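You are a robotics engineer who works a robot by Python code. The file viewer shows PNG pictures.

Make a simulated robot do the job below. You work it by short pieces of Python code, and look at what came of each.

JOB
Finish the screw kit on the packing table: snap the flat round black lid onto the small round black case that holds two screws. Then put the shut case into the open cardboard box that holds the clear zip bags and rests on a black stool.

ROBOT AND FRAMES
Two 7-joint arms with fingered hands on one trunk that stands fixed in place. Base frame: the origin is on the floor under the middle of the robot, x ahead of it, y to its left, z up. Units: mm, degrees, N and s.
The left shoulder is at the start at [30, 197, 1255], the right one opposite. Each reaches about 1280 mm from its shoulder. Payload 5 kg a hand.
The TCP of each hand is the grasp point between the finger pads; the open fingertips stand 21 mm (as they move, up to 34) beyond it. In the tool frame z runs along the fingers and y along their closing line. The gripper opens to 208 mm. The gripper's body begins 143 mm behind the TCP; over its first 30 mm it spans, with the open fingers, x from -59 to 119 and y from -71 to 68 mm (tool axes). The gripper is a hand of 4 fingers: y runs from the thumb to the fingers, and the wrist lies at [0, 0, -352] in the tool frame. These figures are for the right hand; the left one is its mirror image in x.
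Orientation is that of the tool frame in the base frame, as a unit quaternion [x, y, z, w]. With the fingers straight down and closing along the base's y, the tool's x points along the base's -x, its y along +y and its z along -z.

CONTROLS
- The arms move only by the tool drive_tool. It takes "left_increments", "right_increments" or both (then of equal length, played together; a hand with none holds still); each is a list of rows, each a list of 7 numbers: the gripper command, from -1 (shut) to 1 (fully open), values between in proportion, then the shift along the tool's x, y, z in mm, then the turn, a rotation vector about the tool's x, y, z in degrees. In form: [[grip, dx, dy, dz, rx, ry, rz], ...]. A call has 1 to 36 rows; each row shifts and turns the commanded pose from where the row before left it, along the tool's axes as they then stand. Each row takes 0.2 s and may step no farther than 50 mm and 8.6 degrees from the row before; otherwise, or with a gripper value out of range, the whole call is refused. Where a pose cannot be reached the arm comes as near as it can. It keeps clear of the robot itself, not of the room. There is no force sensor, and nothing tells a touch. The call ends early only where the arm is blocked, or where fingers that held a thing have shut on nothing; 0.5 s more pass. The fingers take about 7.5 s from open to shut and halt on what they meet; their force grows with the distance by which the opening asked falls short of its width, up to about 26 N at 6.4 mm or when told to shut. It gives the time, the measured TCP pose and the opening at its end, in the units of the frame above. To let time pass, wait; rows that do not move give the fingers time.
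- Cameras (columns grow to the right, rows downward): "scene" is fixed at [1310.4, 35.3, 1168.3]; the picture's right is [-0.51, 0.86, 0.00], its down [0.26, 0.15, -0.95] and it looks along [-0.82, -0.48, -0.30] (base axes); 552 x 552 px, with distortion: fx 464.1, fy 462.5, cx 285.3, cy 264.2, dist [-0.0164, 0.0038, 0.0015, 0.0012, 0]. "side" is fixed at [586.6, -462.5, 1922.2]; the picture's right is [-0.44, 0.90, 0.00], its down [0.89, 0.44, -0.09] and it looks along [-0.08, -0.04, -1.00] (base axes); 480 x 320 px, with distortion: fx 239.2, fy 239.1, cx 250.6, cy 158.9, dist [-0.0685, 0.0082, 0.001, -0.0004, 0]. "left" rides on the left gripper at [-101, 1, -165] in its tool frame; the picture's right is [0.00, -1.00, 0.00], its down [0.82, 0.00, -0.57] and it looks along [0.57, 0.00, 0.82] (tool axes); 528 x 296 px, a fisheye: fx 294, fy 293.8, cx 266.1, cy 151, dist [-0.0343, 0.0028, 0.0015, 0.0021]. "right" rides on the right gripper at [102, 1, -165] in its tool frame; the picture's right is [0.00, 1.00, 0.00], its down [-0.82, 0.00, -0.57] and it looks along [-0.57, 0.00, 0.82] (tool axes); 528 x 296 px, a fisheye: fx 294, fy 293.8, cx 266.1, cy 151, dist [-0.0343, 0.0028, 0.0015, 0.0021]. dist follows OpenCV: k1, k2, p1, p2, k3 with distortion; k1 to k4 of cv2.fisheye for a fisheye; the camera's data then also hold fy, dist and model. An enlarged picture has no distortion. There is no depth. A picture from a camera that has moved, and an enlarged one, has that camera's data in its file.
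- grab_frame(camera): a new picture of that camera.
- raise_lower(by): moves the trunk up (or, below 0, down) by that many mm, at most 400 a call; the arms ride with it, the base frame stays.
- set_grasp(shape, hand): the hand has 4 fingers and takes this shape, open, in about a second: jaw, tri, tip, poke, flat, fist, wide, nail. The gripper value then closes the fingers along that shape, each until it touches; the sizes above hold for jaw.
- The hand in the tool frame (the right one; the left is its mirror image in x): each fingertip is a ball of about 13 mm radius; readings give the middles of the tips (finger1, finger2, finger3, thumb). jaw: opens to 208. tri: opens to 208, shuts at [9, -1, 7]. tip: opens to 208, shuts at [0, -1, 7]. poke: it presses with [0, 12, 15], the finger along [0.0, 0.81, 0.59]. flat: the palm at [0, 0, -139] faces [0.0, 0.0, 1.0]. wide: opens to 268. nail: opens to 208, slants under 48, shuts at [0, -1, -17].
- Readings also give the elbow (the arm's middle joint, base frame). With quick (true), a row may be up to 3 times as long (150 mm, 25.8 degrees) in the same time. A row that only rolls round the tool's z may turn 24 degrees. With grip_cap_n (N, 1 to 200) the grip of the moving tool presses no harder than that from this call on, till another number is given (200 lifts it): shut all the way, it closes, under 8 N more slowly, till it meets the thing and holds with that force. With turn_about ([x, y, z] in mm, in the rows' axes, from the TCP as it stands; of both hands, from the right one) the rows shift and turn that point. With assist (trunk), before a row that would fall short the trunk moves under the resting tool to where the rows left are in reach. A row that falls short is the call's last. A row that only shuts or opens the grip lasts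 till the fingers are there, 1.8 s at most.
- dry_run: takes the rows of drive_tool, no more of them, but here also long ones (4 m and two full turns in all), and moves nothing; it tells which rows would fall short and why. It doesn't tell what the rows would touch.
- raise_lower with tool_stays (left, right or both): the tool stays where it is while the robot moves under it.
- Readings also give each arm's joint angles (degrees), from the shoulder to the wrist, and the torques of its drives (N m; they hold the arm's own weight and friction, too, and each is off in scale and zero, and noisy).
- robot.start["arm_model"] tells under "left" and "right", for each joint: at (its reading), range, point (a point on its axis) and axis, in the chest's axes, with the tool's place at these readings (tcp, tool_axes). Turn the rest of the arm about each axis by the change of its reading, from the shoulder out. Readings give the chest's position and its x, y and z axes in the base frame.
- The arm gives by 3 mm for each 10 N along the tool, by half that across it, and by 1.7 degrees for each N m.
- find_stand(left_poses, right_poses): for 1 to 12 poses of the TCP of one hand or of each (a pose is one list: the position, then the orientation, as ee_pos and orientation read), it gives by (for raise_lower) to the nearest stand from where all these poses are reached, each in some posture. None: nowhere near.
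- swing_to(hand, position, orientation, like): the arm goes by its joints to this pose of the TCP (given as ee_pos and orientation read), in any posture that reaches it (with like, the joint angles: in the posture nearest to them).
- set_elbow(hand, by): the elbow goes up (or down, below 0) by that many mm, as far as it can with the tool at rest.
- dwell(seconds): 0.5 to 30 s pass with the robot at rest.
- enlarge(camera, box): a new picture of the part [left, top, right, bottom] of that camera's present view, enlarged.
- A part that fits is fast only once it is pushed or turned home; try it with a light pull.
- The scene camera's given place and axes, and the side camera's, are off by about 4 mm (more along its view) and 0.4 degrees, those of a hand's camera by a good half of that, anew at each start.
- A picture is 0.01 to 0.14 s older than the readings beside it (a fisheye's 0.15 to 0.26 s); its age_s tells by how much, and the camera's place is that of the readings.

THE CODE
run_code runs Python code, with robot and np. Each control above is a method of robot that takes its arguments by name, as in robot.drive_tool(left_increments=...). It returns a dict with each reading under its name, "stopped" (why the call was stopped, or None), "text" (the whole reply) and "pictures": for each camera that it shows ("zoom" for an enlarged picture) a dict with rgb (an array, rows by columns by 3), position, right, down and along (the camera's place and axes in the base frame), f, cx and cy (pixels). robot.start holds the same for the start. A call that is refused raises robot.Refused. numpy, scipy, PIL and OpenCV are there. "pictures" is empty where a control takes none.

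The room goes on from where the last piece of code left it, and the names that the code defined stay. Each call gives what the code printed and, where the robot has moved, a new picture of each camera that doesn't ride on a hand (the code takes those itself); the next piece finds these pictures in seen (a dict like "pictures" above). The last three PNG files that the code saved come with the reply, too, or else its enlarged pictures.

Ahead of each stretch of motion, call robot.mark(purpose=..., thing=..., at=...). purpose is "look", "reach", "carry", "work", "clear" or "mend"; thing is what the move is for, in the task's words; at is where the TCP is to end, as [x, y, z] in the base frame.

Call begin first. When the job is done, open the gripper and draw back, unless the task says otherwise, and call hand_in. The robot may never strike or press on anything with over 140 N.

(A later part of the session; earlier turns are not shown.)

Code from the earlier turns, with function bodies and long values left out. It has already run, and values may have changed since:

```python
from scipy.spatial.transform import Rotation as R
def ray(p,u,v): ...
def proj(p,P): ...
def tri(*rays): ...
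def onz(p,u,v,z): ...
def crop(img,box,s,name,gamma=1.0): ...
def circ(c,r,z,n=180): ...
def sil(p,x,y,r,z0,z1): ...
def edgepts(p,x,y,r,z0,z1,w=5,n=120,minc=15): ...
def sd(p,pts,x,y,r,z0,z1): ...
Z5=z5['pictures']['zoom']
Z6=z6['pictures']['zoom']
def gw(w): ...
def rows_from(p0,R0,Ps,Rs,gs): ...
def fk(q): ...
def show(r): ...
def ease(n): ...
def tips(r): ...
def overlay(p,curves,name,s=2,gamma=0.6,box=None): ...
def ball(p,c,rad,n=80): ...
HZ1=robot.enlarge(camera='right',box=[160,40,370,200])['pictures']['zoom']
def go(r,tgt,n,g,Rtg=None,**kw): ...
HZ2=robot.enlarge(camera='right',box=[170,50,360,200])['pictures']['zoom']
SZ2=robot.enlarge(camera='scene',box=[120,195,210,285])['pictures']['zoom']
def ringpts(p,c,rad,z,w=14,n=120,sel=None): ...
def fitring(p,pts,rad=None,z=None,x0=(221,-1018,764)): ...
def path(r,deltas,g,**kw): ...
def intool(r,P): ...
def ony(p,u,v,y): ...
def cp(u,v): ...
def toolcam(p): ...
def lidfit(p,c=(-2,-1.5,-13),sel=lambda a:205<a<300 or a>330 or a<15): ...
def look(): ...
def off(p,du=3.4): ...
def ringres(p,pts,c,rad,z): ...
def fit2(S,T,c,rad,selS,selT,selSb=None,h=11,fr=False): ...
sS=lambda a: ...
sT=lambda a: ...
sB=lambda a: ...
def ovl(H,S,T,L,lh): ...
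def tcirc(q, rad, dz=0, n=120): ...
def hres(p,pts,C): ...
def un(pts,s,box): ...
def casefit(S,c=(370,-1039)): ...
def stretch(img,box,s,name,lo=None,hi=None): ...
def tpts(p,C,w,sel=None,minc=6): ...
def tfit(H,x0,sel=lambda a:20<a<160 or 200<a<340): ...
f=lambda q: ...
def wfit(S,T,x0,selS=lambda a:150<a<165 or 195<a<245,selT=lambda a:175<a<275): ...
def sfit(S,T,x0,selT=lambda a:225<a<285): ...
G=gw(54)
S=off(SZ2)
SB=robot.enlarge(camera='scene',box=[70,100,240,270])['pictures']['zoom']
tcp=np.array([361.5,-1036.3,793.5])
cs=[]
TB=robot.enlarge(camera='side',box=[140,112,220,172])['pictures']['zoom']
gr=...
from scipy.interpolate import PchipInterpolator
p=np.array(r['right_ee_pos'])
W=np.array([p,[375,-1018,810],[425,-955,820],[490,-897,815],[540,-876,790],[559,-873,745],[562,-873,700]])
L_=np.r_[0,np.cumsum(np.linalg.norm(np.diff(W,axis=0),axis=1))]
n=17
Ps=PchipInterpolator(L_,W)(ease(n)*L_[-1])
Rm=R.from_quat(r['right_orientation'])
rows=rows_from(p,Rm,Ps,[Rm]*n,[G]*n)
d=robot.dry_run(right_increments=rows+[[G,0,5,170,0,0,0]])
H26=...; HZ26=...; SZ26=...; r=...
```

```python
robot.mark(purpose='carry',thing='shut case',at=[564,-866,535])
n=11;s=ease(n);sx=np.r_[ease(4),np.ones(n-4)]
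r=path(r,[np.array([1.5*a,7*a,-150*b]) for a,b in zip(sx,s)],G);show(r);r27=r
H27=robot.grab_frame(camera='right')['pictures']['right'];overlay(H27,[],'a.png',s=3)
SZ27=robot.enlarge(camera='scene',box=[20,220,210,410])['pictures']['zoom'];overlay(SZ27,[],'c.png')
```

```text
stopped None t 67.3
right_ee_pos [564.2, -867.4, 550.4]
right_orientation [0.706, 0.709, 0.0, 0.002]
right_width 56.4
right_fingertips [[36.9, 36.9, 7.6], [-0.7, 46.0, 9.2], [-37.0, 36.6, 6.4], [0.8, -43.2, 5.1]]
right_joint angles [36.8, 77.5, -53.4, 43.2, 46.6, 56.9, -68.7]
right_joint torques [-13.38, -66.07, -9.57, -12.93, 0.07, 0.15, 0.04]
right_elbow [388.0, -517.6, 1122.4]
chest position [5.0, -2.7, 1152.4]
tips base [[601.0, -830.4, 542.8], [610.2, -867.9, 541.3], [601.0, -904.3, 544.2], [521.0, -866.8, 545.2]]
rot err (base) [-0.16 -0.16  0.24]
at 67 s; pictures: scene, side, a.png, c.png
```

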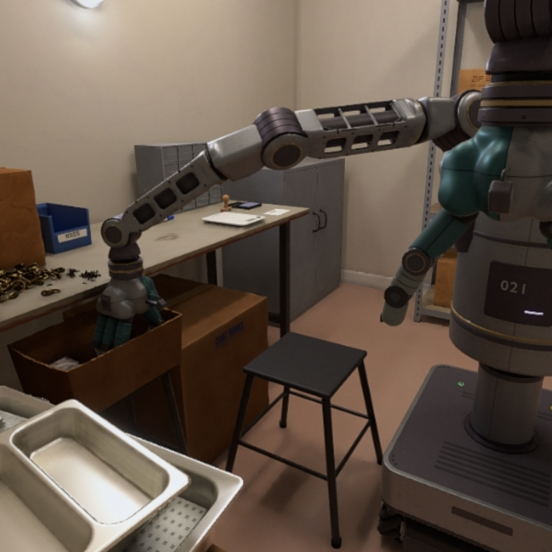

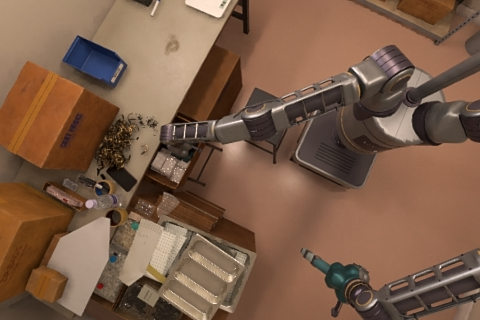

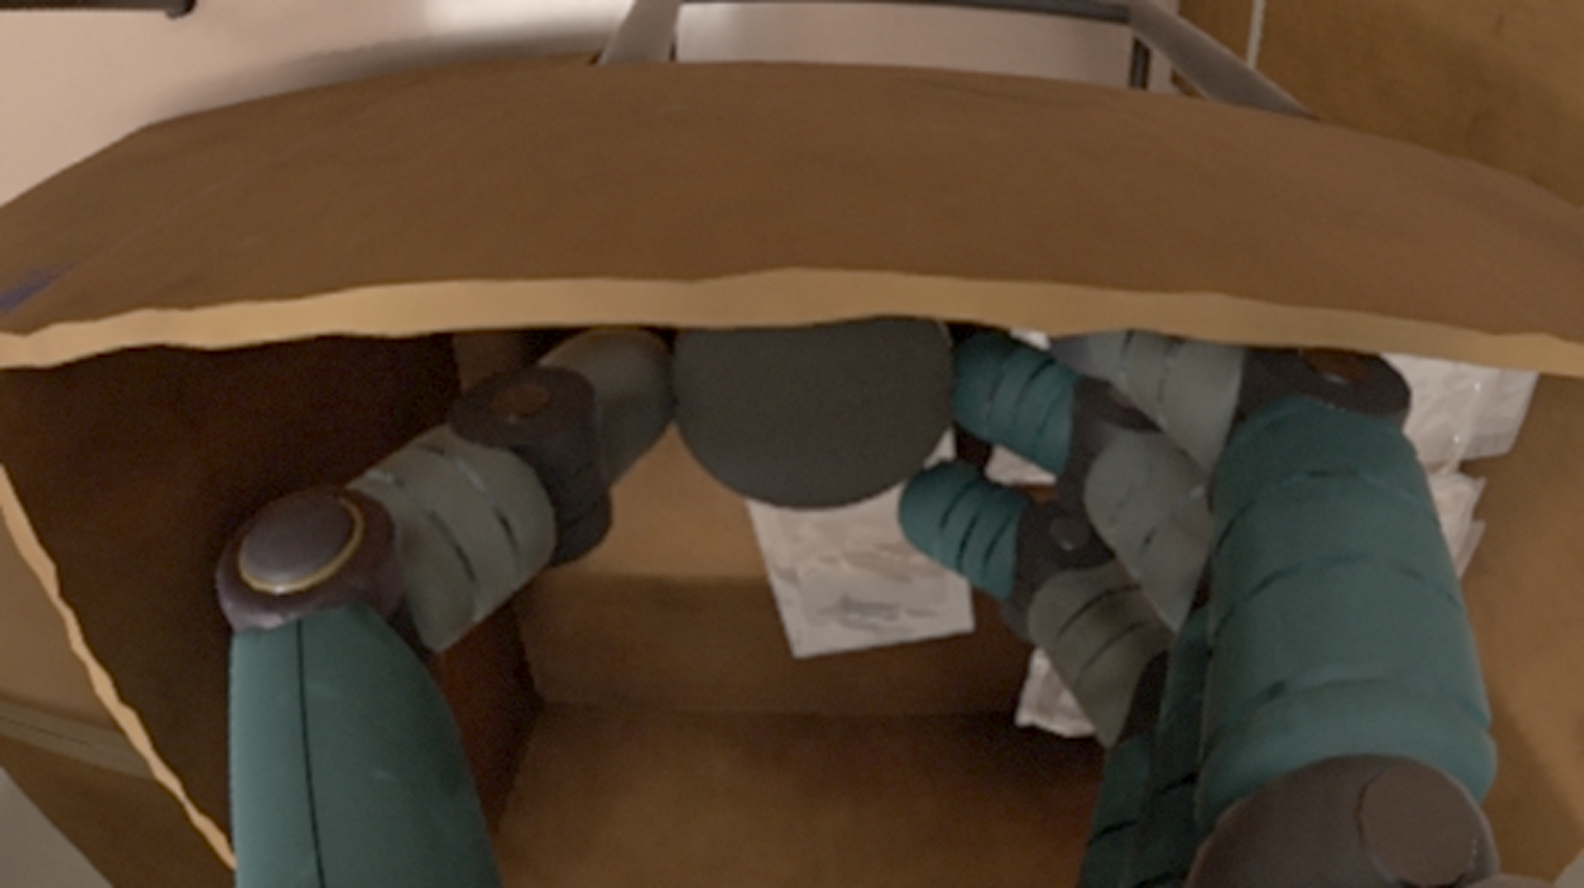

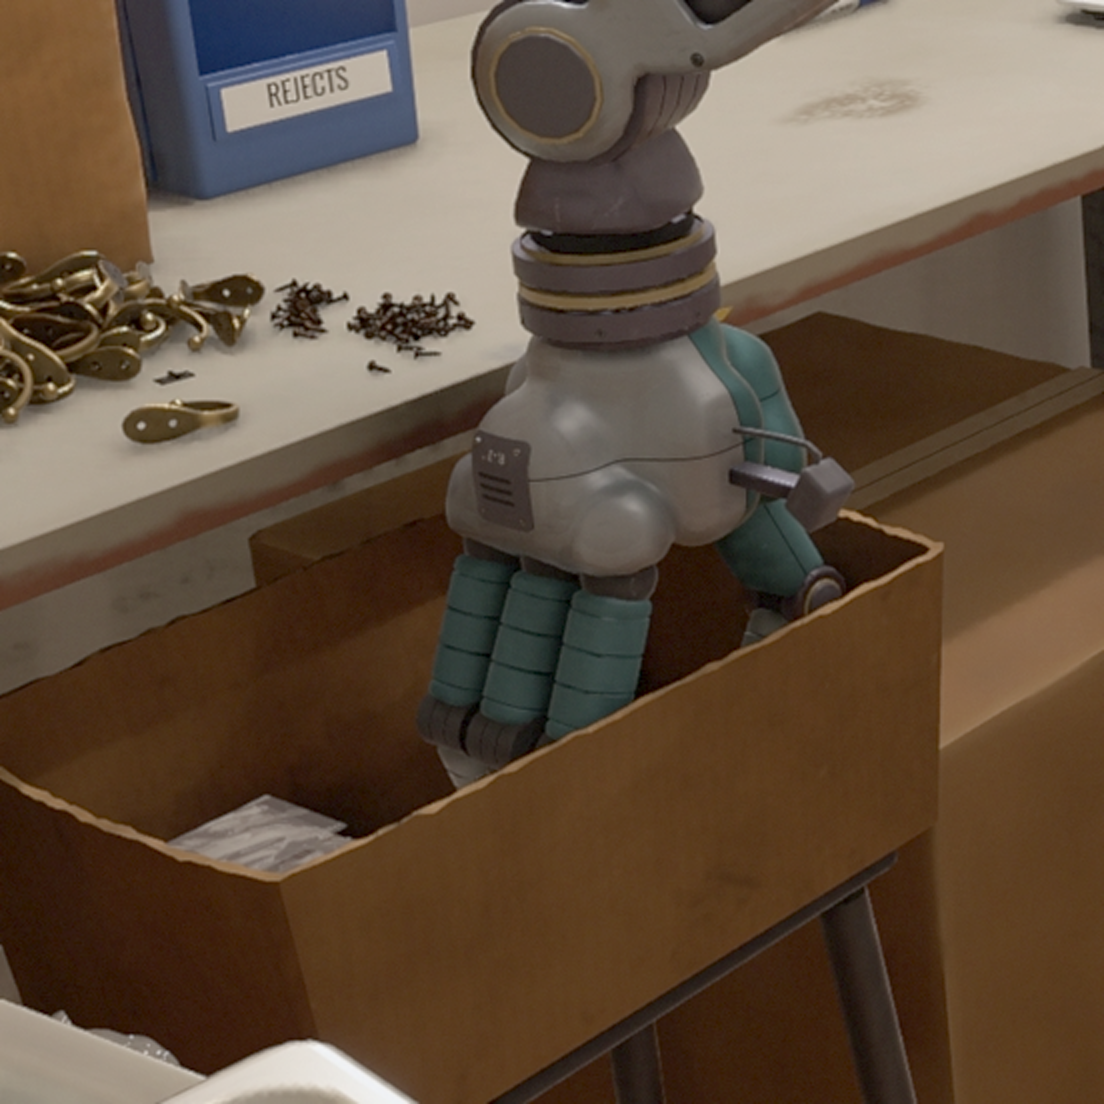

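```python
print('flat bag far corners',tri(ray(H27,795/3,658/3),ray(TB,630/3,423/3)),tri(ray(H27,974/3,630/3),ray(TB,587/3,576/3),ray(Z6,485/2,343/2)))
HZ27=robot.enlarge(camera='right',box=[170,50,360,200])['pictures']['zoom']
t0=r['right_joint torques'][1]
robot.mark(purpose='carry',thing='shut case',at=[563,-867,536])
r=path(r,[np.array([-1*a,0,-10*a]) for a in ease(4)],G);show(r)
if r['right_joint torques'][1]-t0<2.5:
    r=path(r,[np.array([0,0,-5*a]) for a in ease(3)],G);show(r)
r28=r
H28=robot.grab_frame(camera='right')['pictures']['right'];overlay(H28,[],'a.png',s=3)
HZ28=robot.enlarge(camera='right',box=[190,110,380,240])['pictures']['zoom'];overlay(HZ28,[],'b.png',gamma=.5)
```

```text
flat bag far corners (array([ 562.67422886, -985.63055457,  516.97570656]), [0.8840676343881139, 0.8840676343880559]) (array([ 621.54321281, -975.27957987,  512.26627577]), [2.0526830160839253, 1.025802799966313, 1.7179667581751277])
stopped None t 68.4
right_ee_pos [564.3, -868.8, 545.7]
right_orientation [0.706, 0.708, 0.001, 0.004]
right_width 56.4
right_fingertips [[36.9, 36.9, 7.6], [0.4, 46.2, 8.2], [-37.1, 35.9, 6.9], [0.3, -41.6, 5.2]]
right_joint angles [37.2, 77.8, -53.0, 42.8, 46.6, 56.5, -68.8]
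right_joint torques [-10.97, -57.73, -7.81, -11.09, 0.11, -0.34, 0.08]
right_elbow [390.7, -516.0, 1120.9]
chest position [3.9, -1.5, 1154.2]
tips base [[601.1, -831.8, 538.2], [610.6, -868.3, 537.8], [600.4, -905.8, 539.2], [522.7, -868.6, 540.2]]
rot err (base) [-0.24 -0.41  0.16]
at 69 s; pictures: scene, side, a.png, b.png
```

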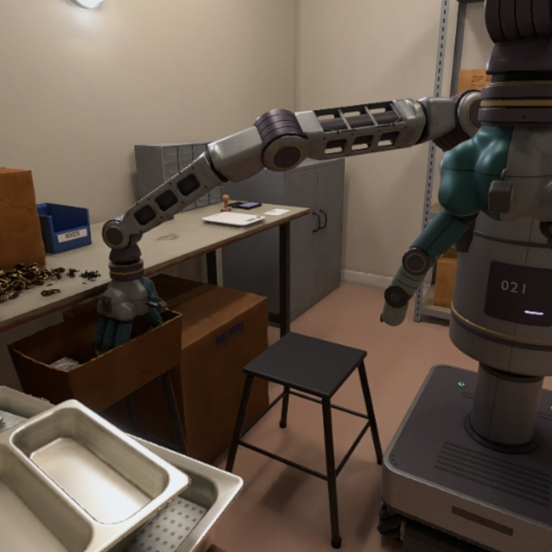

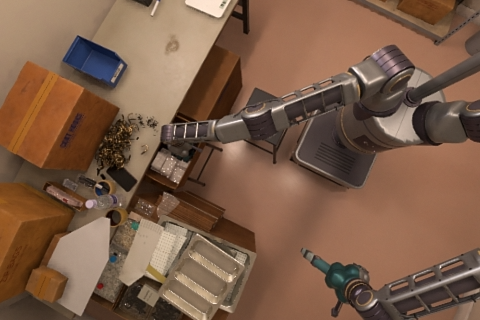

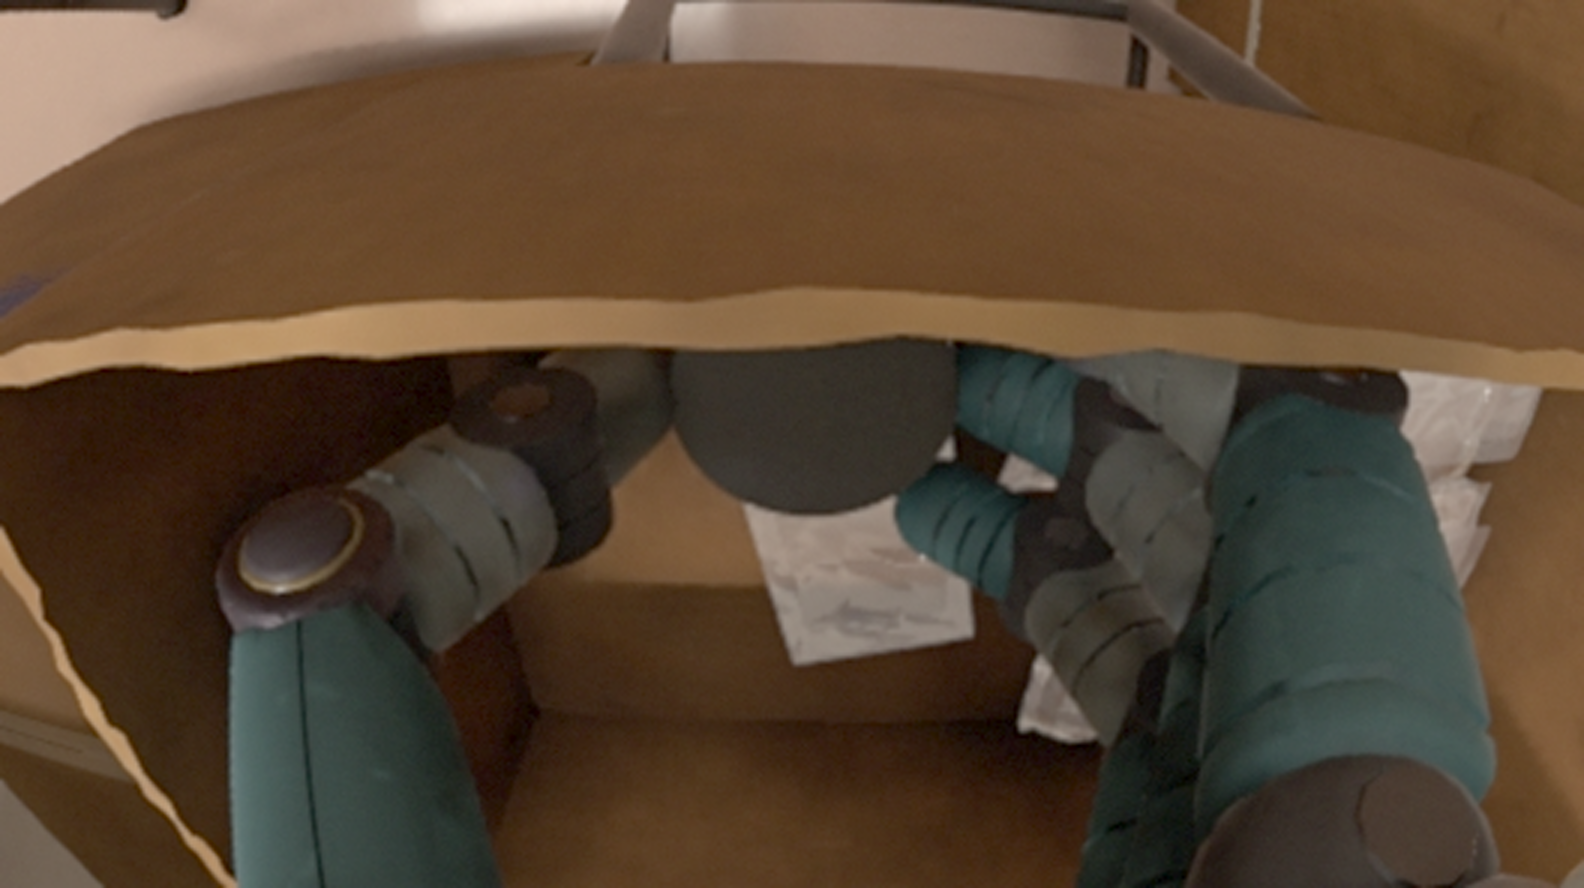

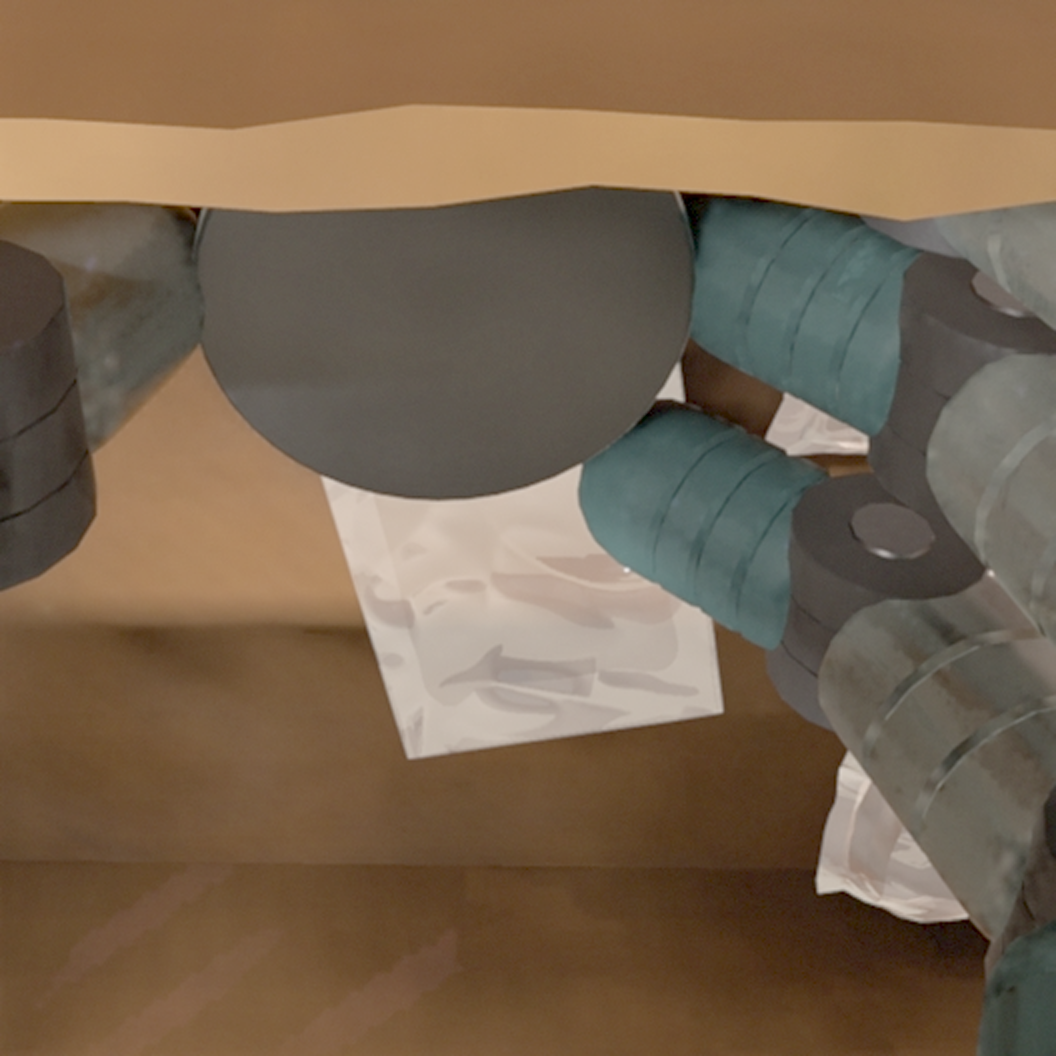

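```python
HZ28b=robot.enlarge(camera='right',box=[170,50,360,200])['pictures']['zoom']
a=np.concatenate([HZ27['rgb'][200:528,100:528],HZ28b['rgb'][200:528,100:528]],0)
crop(a,(0,0,a.shape[1],a.shape[0]),2,'a.png',0.5)
print('flat bag corners from two hand views',tri(ray(HZ28,722/2,712/2),ray(Z6,485/2,343/2)))
for z in (508,512,516,520):
    A,B=onz(HZ28,408/2,758/2,z),onz(HZ28,723/2,712/2,z);C,D=onz(TB,629/3,423/3,z),onz(TB,586/3,576/3,z)
    print(z,A.round(1),C.round(1),np.linalg.norm(A-B).round(1),np.linalg.norm(C-D).round(1))
```

```text
flat bag corners from two hand views (array([ 618.70423241, -973.55975696,  513.71067251]), [0.7554558126865077, 0.7554558126865933])
508 [ 560.7 -993.3  508. ] [ 563.6 -989.3  508. ] 61.6 60.4
512 [ 560.7 -988.7  512. ] [ 563.6 -987.8  512. ] 60.4 60.3
516 [ 560.7 -984.1  516. ] [ 563.7 -986.3  516. ] 59.1 60.1
520 [ 560.7 -979.6  520. ] [ 563.8 -984.8  520. ] 57.9 59.9
at 69 s; pictures: a.png
```

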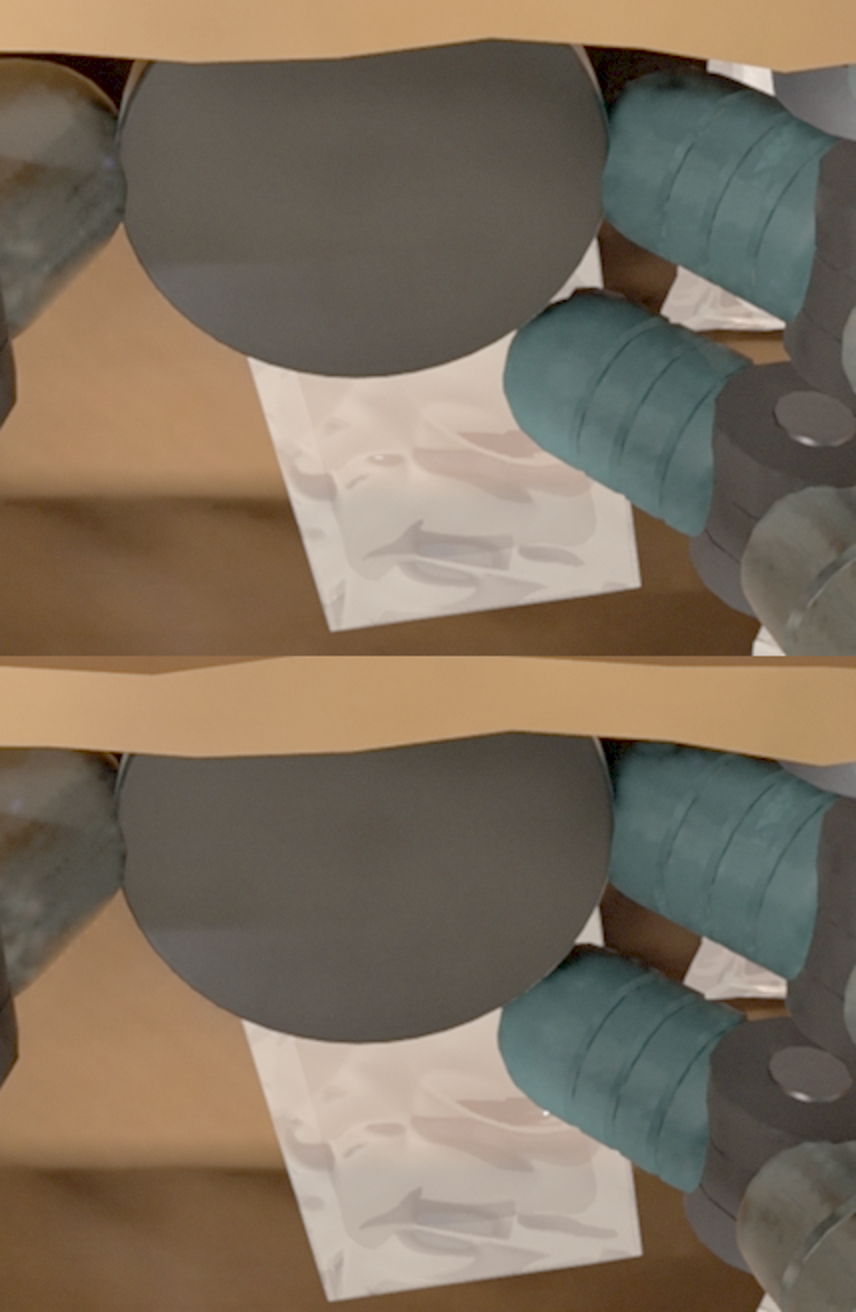

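```python
robot.mark(purpose='clear',thing='shut case',at=[540,-790,860])
GO=gw(76)
r=path(r,[np.array(v) for v in ([0.5,0,3.5],[2,0,5],[3.5,0,6],[4.2,0,7.5],[4.2,0,9],[4.2,0,11])],[G]+[GO]*5);show(r);r29=r
HZ29=robot.enlarge(camera='right',box=[170,50,360,200])['pictures']['zoom'];overlay(HZ29,[],'b.png',gamma=.5)
```

```text
stopped None t 70.1
right_ee_pos [568.2, -866.5, 551.2]
right_orientation [0.705, 0.709, 0.0, 0.002]
right_width 76.6
right_fingertips [[37.4, 50.3, 7.3], [0.7, 51.7, 9.3], [-36.5, 50.8, 8.2], [-0.3, -53.9, 6.4]]
right_joint angles [36.8, 77.5, -53.1, 42.8, 46.1, 56.9, -68.2]
right_joint torques [-12.53, -66.07, -9.38, -13.46, 0.1, 0.08, 0.04]
right_elbow [390.0, -516.0, 1118.5]
chest position [5.0, -3.2, 1153.2]
tips base [[618.3, -828.8, 543.9], [619.9, -865.5, 542.0], [619.2, -902.7, 543.2], [514.3, -867.1, 544.6]]
rot err (base) [-0.16 -0.16  0.32]
at 70 s; pictures: scene, side, b.png
```

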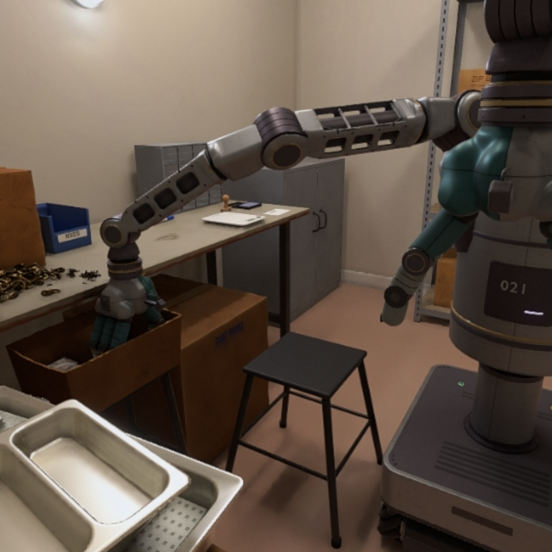

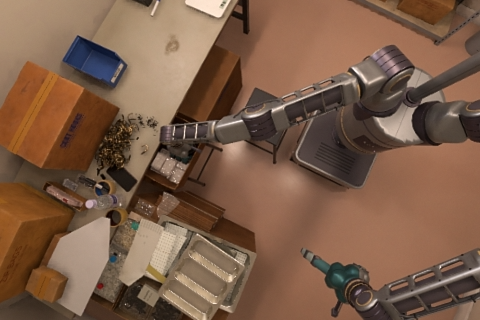

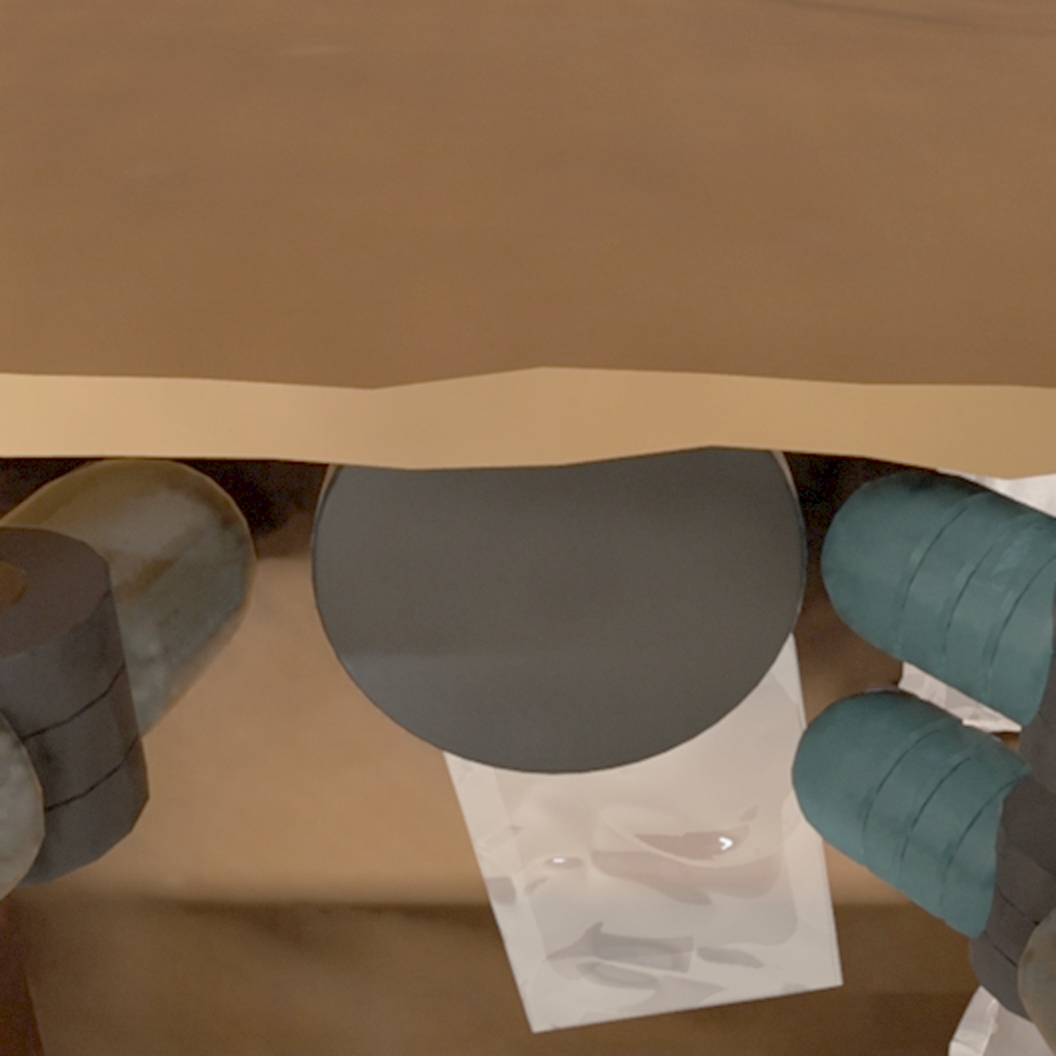

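```python
robot.mark(purpose='clear',thing='shut case',at=[400,-720,900])
p=np.array(r['right_ee_pos'])
W=np.array([p,[569.5,-866.5,590],[569.5,-866.5,660],[569.5,-866.5,720],[555,-850,790],[490,-795,865],[400,-720,900]])
L_=np.r_[0,np.cumsum(np.linalg.norm(np.diff(W,axis=0),axis=1))]
n=24;Ps=PchipInterpolator(L_,W)(ease(n)*L_[-1])
Rm=R.from_quat(r['right_orientation'])
rows=rows_from(p,Rm,Ps,[Rm]*n,[GO if P[2]<745 else 1 for P in Ps])
d=robot.dry_run(right_increments=rows);print(d['text'])
if 'every row is in reach' in d['text']:
    r=robot.drive_tool(right_increments=rows);show(r)
    TE=robot.enlarge(camera='side',box=[135,110,220,200])['pictures']['zoom']
    a=np.concatenate([Z5['rgb'],TE['rgb']],0);crop(a,(0,0,480,640),2,'a.png',0.6)
    HE=robot.grab_frame(camera='right')['pictures']['right'];overlay(HE,[],'b.png')
    print(proj(HE,[573,-868,530]))
    TE2=robot.enlarge(camera='side',box=[172,128,212,156])['pictures']['zoom'];overlay(TE2,[],'c.png',gamma=.5)
```

```text
every row is in reach
right fingertips at the last pose, as now bent (base frame): [[450.0, -684.0, 893.0], [452.0, -721.0, 892.0], [451.0, -758.0, 893.0], [346.0, -721.0, 894.0]]
stopped None t 75.2
right_ee_pos [399.2, -720.7, 900.7]
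right_orientation [0.705, 0.709, -0.001, 0.003]
right_width 207.9
right_fingertips [[36.4, 116.2, 8.3], [-0.5, 116.5, 9.8], [-36.8, 117.9, 8.5], [-0.6, -120.3, 5.9]]
right_joint angles [-2.1, 34.9, -74.8, 102.6, 32.9, 50.8, -81.7]
right_joint torques [-9.43, -30.98, -10.37, -15.09, 0.03, 0.25, 0.04]
right_elbow [313.7, -356.3, 1506.9]
chest position [4.8, -2.9, 1152.1]
tips base [[515.2, -683.7, 892.5], [515.7, -720.6, 891.2], [517.3, -756.9, 892.7], [278.9, -722.0, 894.5]]
rot err (base) [-0.32 -0.16  0.32]
[[350.53214623 101.17722053]]
at 75 s; pictures: scene, side, a.png, b.png, c.png
```

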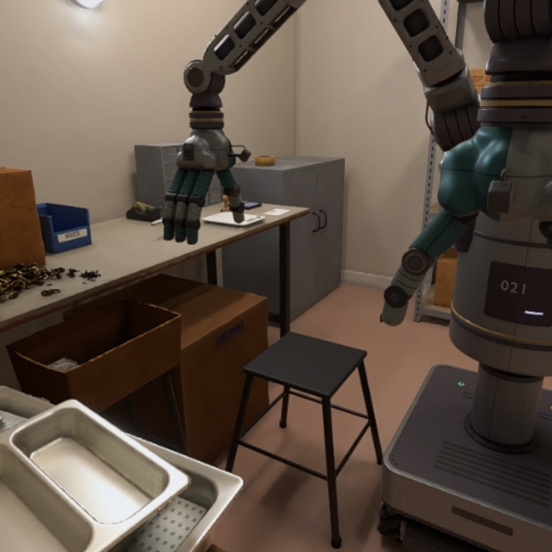

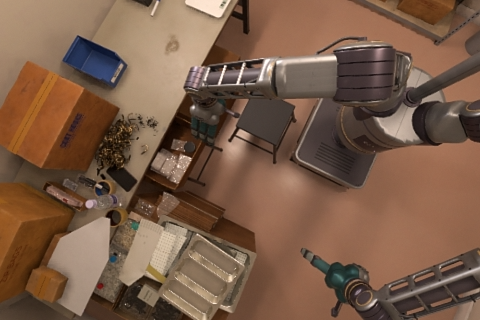

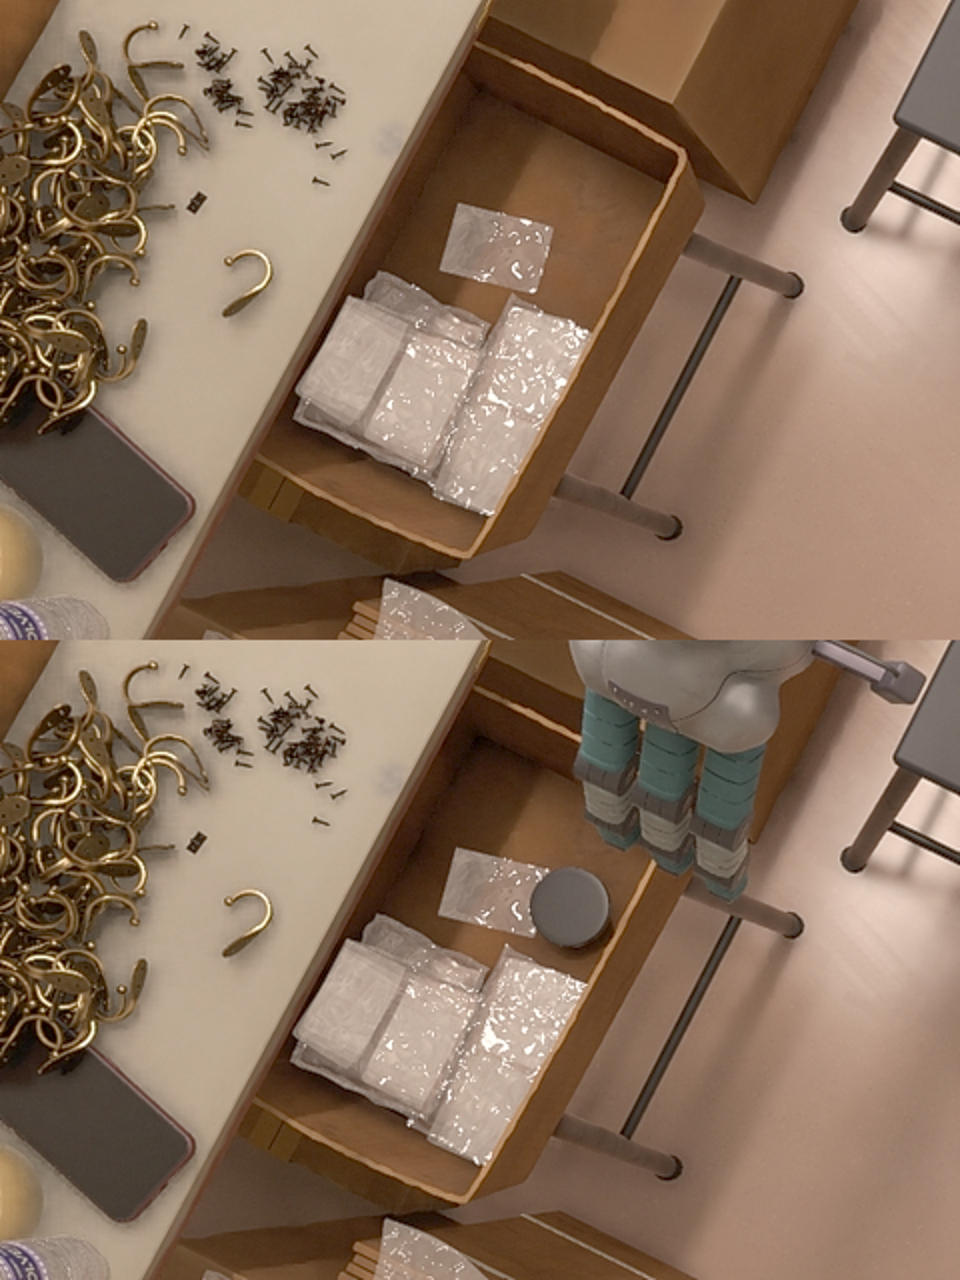

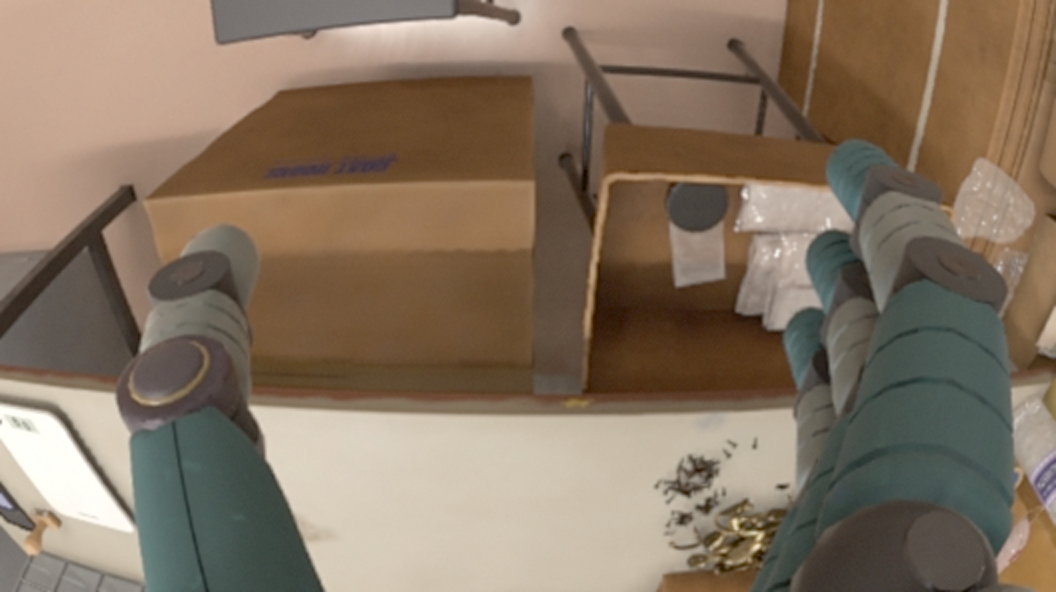

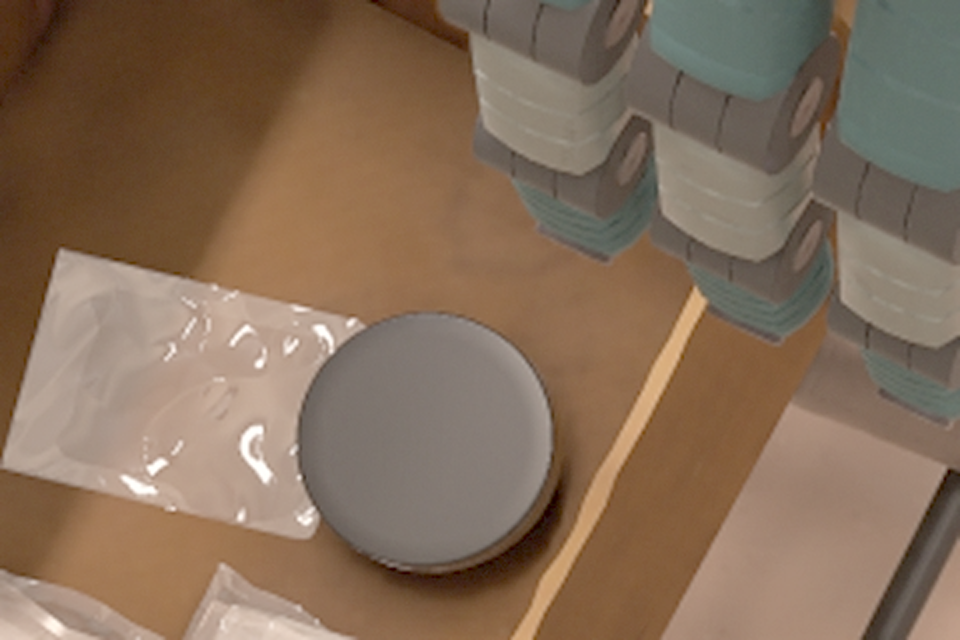

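Request:
hand_in()

```text
Handed in.
```

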